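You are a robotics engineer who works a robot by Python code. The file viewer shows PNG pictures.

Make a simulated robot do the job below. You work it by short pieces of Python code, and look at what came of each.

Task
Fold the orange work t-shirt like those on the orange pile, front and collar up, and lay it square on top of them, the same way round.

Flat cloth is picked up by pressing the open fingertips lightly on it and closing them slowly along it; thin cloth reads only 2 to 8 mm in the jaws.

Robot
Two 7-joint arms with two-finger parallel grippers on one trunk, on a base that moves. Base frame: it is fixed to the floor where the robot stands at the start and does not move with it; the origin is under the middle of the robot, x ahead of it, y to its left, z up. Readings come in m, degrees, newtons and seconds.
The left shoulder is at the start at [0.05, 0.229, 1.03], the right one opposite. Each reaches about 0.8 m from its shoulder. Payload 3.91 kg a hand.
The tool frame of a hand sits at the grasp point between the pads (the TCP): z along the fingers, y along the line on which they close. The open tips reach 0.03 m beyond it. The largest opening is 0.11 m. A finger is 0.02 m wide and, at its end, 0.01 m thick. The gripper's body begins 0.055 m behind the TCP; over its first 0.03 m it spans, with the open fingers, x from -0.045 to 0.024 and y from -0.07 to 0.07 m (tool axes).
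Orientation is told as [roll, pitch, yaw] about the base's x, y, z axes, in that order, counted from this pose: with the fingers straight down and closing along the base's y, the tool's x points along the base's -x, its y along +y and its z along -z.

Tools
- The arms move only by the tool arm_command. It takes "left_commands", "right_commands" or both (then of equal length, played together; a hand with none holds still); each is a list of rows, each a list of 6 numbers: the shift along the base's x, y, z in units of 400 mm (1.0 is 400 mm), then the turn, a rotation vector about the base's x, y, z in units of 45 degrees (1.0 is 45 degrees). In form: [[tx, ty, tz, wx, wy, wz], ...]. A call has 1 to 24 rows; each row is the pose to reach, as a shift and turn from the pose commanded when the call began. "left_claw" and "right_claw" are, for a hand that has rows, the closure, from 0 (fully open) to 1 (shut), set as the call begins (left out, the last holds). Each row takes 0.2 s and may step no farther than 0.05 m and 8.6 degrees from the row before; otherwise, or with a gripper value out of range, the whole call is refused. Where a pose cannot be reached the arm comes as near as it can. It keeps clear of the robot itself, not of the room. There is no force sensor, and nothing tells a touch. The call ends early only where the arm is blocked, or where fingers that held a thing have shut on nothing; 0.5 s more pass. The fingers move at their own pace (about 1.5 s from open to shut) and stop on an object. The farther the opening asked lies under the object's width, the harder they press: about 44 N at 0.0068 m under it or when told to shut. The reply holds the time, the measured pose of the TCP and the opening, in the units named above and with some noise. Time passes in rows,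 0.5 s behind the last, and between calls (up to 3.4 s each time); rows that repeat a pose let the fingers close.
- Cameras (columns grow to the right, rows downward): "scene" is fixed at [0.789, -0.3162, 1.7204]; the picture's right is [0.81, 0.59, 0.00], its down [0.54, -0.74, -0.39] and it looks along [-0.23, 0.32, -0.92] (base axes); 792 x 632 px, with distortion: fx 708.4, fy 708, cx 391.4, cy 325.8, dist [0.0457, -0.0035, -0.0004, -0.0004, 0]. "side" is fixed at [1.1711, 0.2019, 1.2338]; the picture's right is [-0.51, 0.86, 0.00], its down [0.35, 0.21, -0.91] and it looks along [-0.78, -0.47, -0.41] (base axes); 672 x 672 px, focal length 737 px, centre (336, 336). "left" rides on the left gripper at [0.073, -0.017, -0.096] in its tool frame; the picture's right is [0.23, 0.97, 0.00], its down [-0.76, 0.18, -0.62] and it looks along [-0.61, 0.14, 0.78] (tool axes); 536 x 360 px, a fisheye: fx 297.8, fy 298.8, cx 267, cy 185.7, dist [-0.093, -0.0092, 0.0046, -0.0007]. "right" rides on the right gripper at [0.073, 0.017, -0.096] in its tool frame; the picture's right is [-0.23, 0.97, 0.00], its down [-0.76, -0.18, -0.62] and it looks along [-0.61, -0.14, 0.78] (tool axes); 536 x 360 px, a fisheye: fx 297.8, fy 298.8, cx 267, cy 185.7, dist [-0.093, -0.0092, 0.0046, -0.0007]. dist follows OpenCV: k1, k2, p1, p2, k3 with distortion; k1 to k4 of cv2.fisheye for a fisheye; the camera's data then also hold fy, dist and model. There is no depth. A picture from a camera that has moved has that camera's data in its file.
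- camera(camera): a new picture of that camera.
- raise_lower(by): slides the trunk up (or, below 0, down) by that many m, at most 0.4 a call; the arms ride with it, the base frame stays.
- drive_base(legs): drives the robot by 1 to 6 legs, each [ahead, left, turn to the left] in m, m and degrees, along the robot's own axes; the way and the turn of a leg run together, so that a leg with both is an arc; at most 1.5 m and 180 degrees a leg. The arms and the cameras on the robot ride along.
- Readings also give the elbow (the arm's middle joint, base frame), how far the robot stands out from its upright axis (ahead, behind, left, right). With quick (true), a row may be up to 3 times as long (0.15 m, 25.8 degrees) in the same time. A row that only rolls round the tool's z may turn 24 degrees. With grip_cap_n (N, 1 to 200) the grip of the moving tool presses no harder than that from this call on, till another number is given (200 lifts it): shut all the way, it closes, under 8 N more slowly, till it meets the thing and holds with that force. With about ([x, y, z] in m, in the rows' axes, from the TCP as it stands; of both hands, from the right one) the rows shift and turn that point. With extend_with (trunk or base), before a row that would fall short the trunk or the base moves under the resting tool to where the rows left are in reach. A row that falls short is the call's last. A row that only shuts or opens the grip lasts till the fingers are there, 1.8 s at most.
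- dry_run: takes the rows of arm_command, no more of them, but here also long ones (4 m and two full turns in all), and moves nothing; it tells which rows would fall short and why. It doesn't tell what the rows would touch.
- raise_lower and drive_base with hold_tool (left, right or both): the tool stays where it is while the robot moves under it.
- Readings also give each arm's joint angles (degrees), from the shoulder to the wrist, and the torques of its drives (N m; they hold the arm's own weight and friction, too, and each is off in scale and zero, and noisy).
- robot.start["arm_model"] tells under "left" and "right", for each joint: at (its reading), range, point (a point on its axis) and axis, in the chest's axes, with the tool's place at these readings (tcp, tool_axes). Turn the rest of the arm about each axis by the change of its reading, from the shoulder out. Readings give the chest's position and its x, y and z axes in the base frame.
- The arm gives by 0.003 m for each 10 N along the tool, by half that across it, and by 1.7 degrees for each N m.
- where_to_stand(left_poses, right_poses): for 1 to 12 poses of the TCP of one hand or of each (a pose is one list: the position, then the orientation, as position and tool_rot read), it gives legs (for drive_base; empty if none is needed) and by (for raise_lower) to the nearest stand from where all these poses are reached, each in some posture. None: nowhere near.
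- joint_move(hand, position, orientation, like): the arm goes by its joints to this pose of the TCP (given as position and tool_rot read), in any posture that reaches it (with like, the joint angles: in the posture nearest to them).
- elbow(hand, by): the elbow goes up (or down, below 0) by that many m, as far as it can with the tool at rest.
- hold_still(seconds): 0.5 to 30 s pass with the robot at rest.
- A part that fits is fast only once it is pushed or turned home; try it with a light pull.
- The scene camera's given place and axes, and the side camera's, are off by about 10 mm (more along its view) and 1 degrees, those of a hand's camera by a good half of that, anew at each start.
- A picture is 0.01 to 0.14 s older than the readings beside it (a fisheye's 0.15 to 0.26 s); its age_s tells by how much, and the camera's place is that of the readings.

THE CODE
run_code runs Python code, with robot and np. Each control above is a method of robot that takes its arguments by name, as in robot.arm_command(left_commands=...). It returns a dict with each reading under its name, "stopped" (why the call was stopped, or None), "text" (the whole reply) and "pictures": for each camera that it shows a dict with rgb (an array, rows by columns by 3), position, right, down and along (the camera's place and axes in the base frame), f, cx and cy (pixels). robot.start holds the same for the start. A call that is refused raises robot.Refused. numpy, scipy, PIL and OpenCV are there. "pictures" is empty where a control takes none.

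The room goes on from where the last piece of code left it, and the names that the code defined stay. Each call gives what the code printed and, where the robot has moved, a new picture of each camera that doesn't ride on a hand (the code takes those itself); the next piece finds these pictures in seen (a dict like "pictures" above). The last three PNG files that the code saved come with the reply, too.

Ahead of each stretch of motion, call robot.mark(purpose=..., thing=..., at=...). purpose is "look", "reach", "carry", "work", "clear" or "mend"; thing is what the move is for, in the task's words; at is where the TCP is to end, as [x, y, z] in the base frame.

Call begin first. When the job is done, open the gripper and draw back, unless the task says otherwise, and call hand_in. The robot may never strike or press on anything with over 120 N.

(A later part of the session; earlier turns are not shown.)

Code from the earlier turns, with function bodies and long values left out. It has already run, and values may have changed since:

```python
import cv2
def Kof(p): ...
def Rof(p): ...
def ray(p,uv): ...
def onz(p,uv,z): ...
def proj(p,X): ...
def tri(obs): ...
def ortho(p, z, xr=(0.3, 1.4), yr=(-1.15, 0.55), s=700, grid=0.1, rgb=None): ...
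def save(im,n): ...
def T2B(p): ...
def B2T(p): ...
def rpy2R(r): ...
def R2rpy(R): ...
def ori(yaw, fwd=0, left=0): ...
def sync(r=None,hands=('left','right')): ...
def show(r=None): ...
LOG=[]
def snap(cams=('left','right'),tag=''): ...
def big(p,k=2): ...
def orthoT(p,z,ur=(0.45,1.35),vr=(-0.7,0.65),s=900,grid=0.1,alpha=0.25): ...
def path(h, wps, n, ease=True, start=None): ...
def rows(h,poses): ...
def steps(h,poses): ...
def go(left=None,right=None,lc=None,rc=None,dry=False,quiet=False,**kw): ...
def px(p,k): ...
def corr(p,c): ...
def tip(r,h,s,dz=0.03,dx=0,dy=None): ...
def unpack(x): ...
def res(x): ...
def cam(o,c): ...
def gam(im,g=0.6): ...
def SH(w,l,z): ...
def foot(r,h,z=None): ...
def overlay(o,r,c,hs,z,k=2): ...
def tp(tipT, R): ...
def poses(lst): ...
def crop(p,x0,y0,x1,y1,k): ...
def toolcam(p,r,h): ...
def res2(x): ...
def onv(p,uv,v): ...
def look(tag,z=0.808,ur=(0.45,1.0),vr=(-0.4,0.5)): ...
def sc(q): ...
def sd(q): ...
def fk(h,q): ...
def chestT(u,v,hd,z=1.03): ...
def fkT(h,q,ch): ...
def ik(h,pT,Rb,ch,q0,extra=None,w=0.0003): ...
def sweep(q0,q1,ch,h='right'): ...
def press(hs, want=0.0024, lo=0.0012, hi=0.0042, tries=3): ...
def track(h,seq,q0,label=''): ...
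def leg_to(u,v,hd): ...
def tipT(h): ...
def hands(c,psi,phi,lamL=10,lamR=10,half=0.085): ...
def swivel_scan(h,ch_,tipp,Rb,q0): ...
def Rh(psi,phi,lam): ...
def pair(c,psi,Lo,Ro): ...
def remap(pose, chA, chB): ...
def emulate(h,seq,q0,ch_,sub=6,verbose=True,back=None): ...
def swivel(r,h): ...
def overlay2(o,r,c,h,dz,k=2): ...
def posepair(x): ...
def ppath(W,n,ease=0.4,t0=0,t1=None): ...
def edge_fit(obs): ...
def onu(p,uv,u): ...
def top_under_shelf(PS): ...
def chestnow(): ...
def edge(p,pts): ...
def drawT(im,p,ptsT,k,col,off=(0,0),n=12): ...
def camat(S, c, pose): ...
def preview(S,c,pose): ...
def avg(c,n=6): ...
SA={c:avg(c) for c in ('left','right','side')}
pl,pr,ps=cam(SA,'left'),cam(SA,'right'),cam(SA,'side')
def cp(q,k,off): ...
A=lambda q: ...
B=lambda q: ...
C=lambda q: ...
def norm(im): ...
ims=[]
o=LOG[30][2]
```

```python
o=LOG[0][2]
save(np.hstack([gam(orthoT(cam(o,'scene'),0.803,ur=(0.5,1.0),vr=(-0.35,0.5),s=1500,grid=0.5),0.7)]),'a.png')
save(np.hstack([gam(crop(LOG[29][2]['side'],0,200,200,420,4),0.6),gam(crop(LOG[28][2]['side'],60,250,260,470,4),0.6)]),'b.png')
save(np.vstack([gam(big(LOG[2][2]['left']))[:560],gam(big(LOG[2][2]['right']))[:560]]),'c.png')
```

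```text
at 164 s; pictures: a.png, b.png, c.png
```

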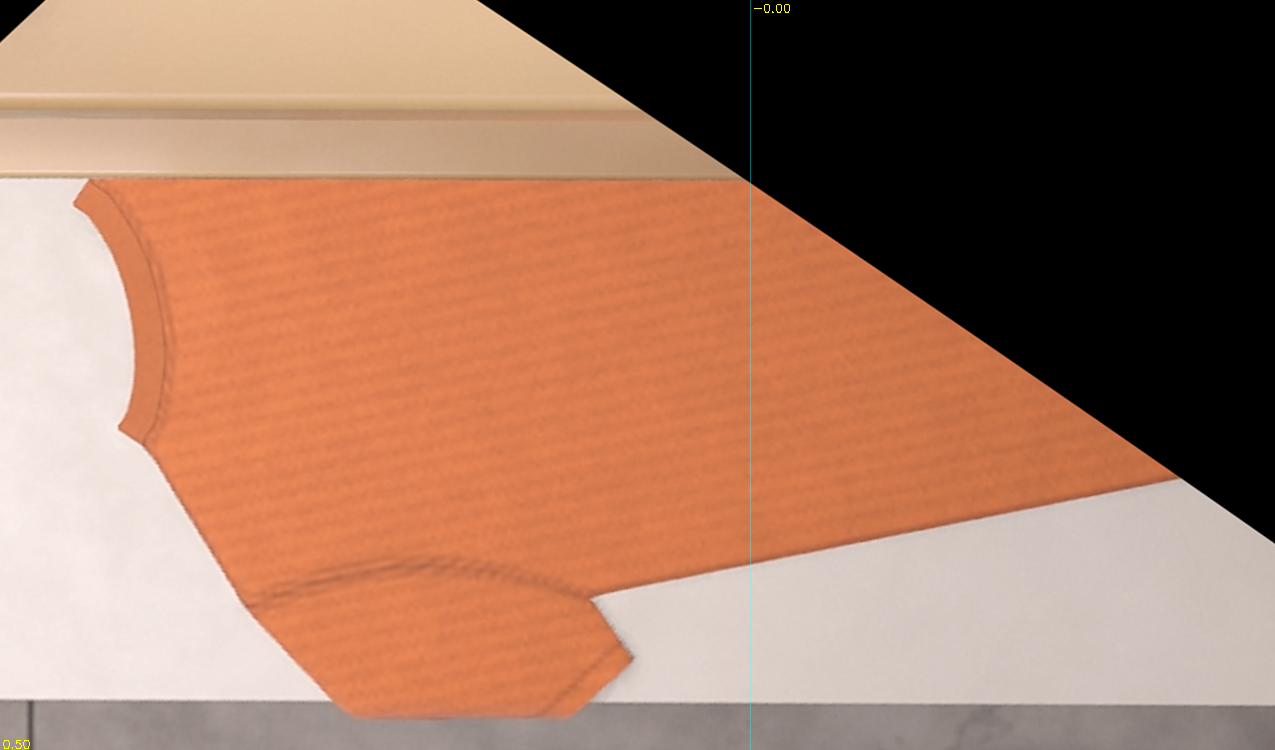

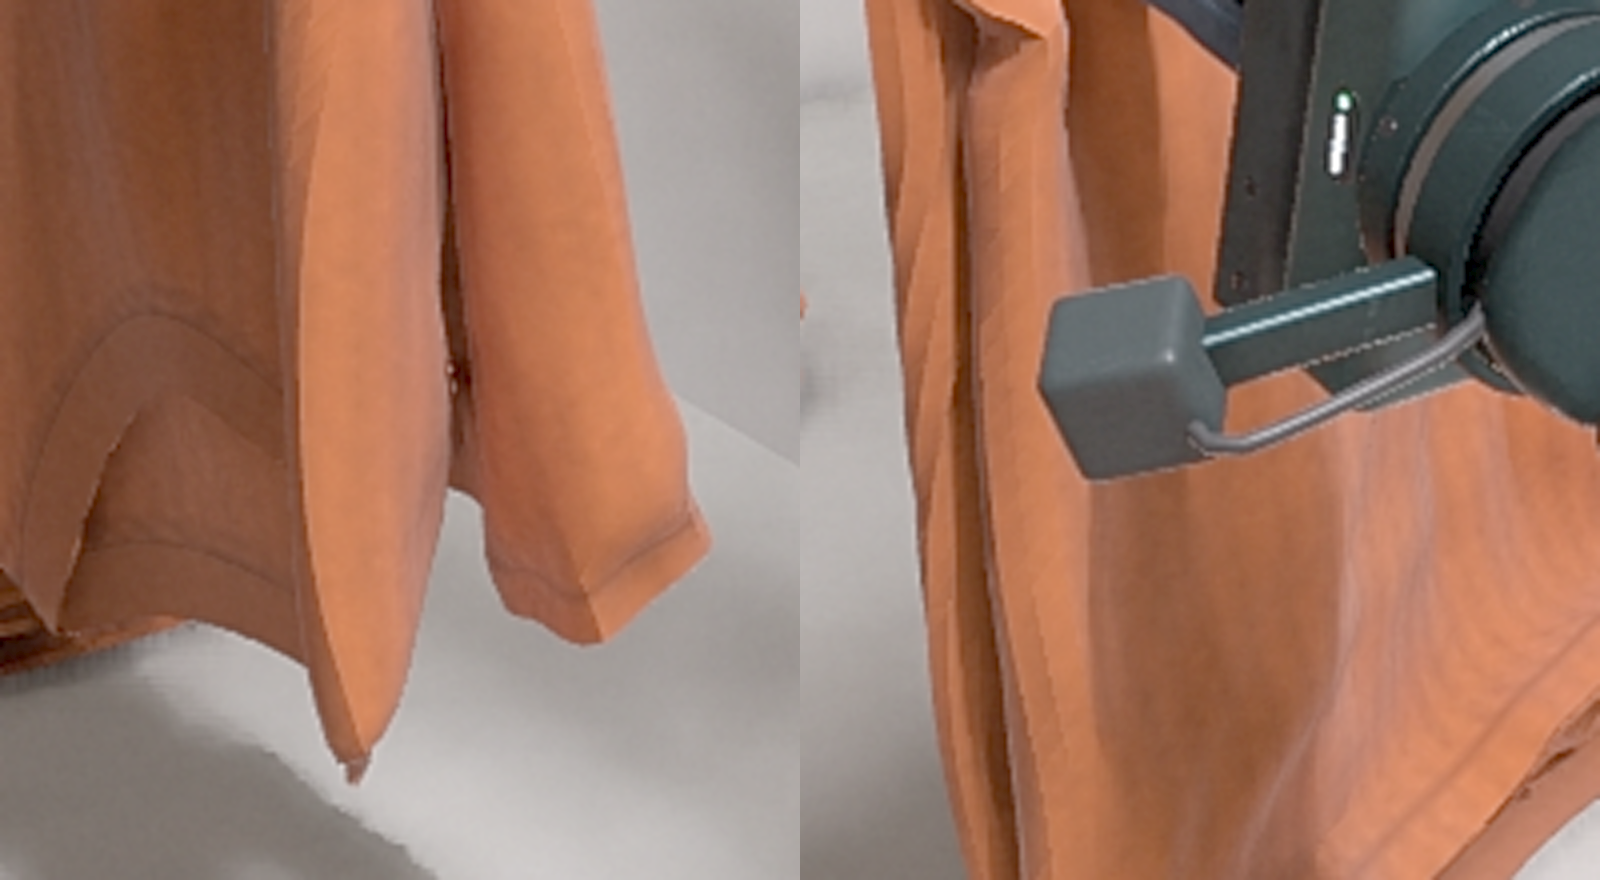

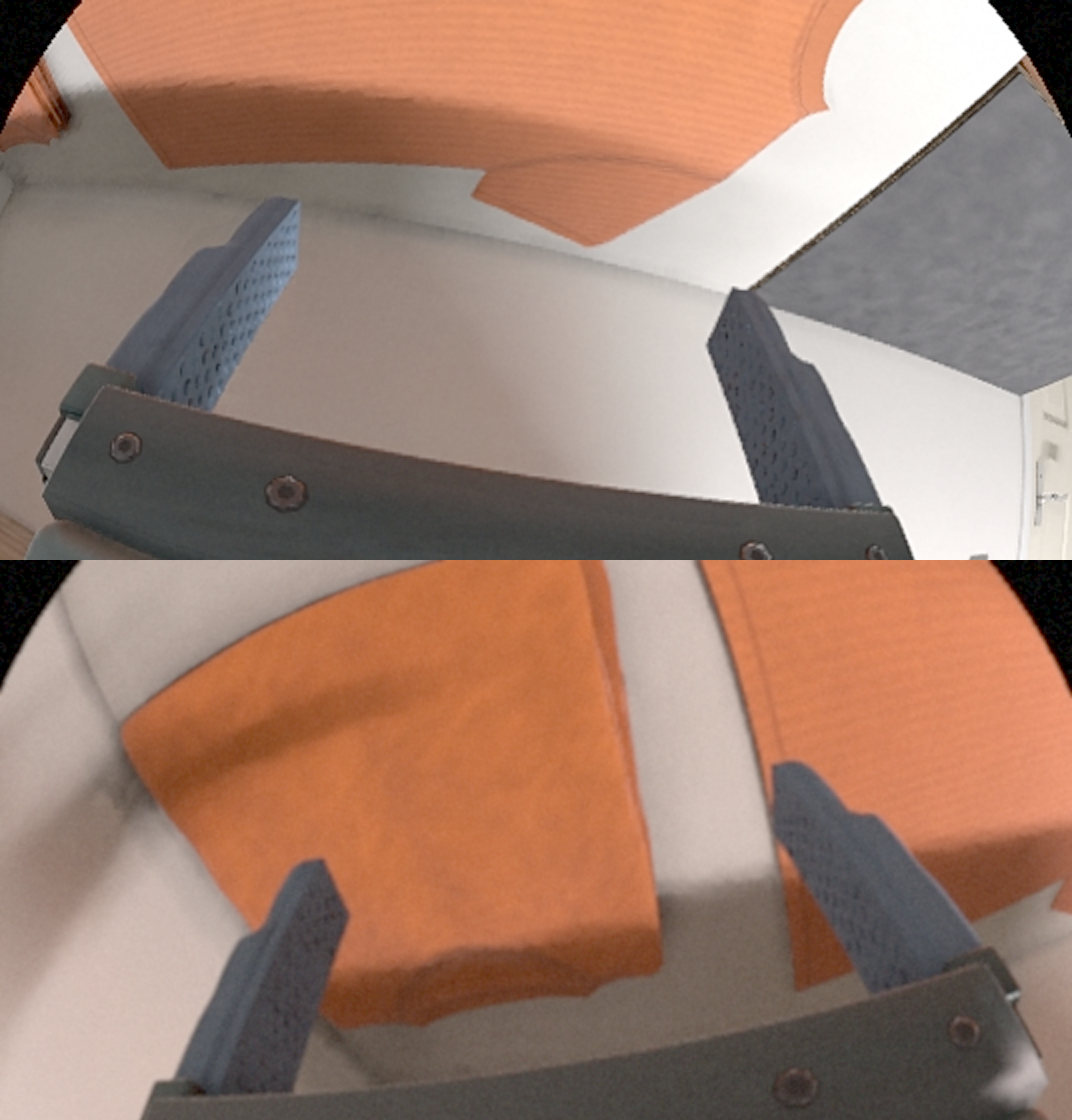

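```python
SA={c:avg(c,16) for c in ('left','right')}
ims=[]
for c,z in (('left',0.852),('right',0.857)):
    im=orthoT(cam(SA,c),z,ur=(0.88,1.09),vr=(-0.66,-0.33),s=3000,grid=5)
    f=np.log(im.astype(float)[...,0]+4); 
    g=cv2.GaussianBlur(f,(0,0),3)-cv2.blur(f,(121,3))
    e=np.clip(128+g*1500,0,255).astype(np.uint8)
    ims.append(np.hstack([gam(im,0.5),np.dstack([e]*3)]))
save(cv2.resize(np.vstack(ims),None,fx=0.7,fy=0.7,interpolation=cv2.INTER_AREA),'a.png')
```

```text
at 164 s; pictures: a.png
```

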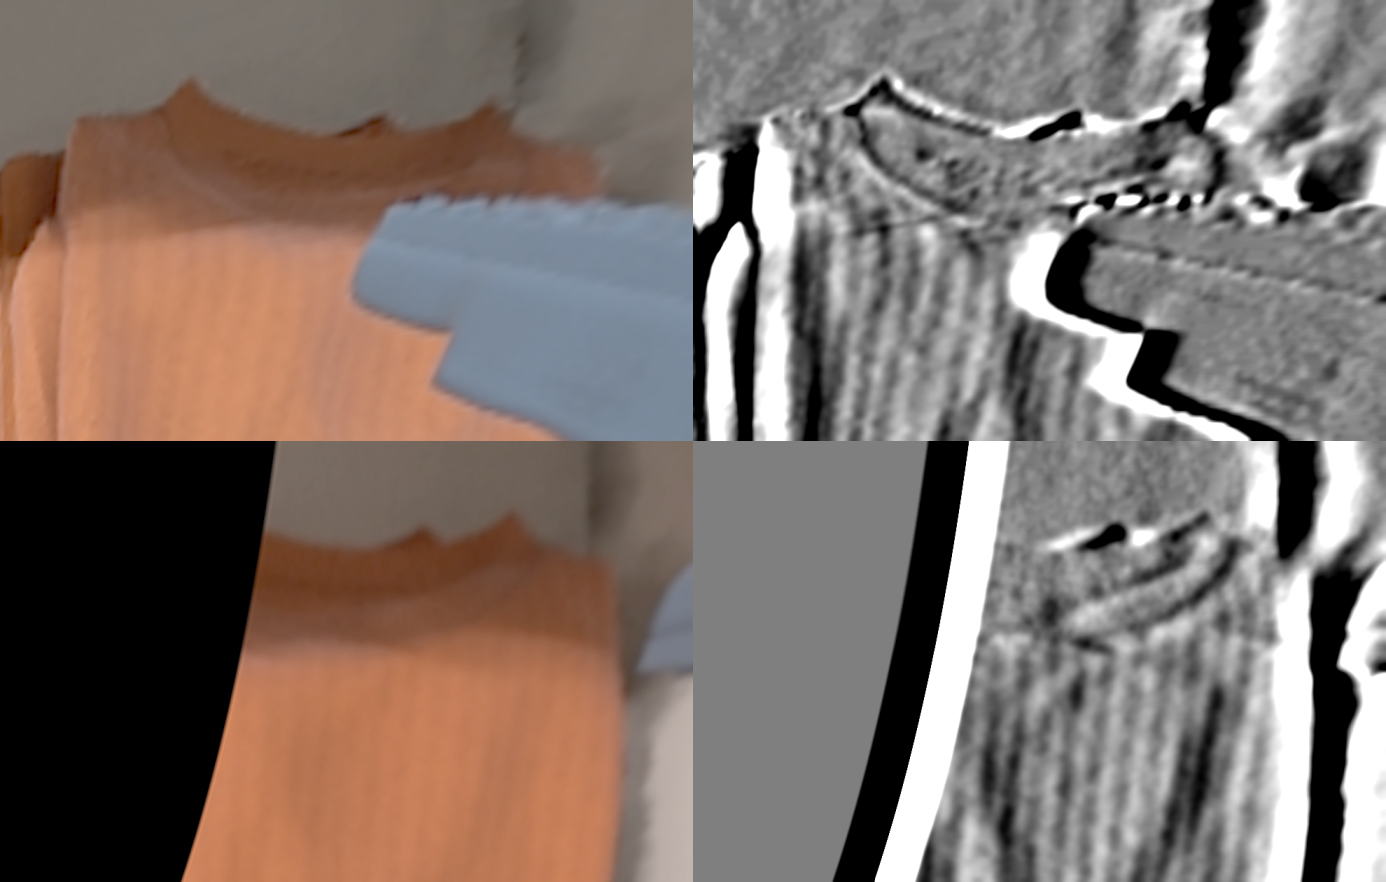

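Request:
hand_in()

```text
Handed in.
```

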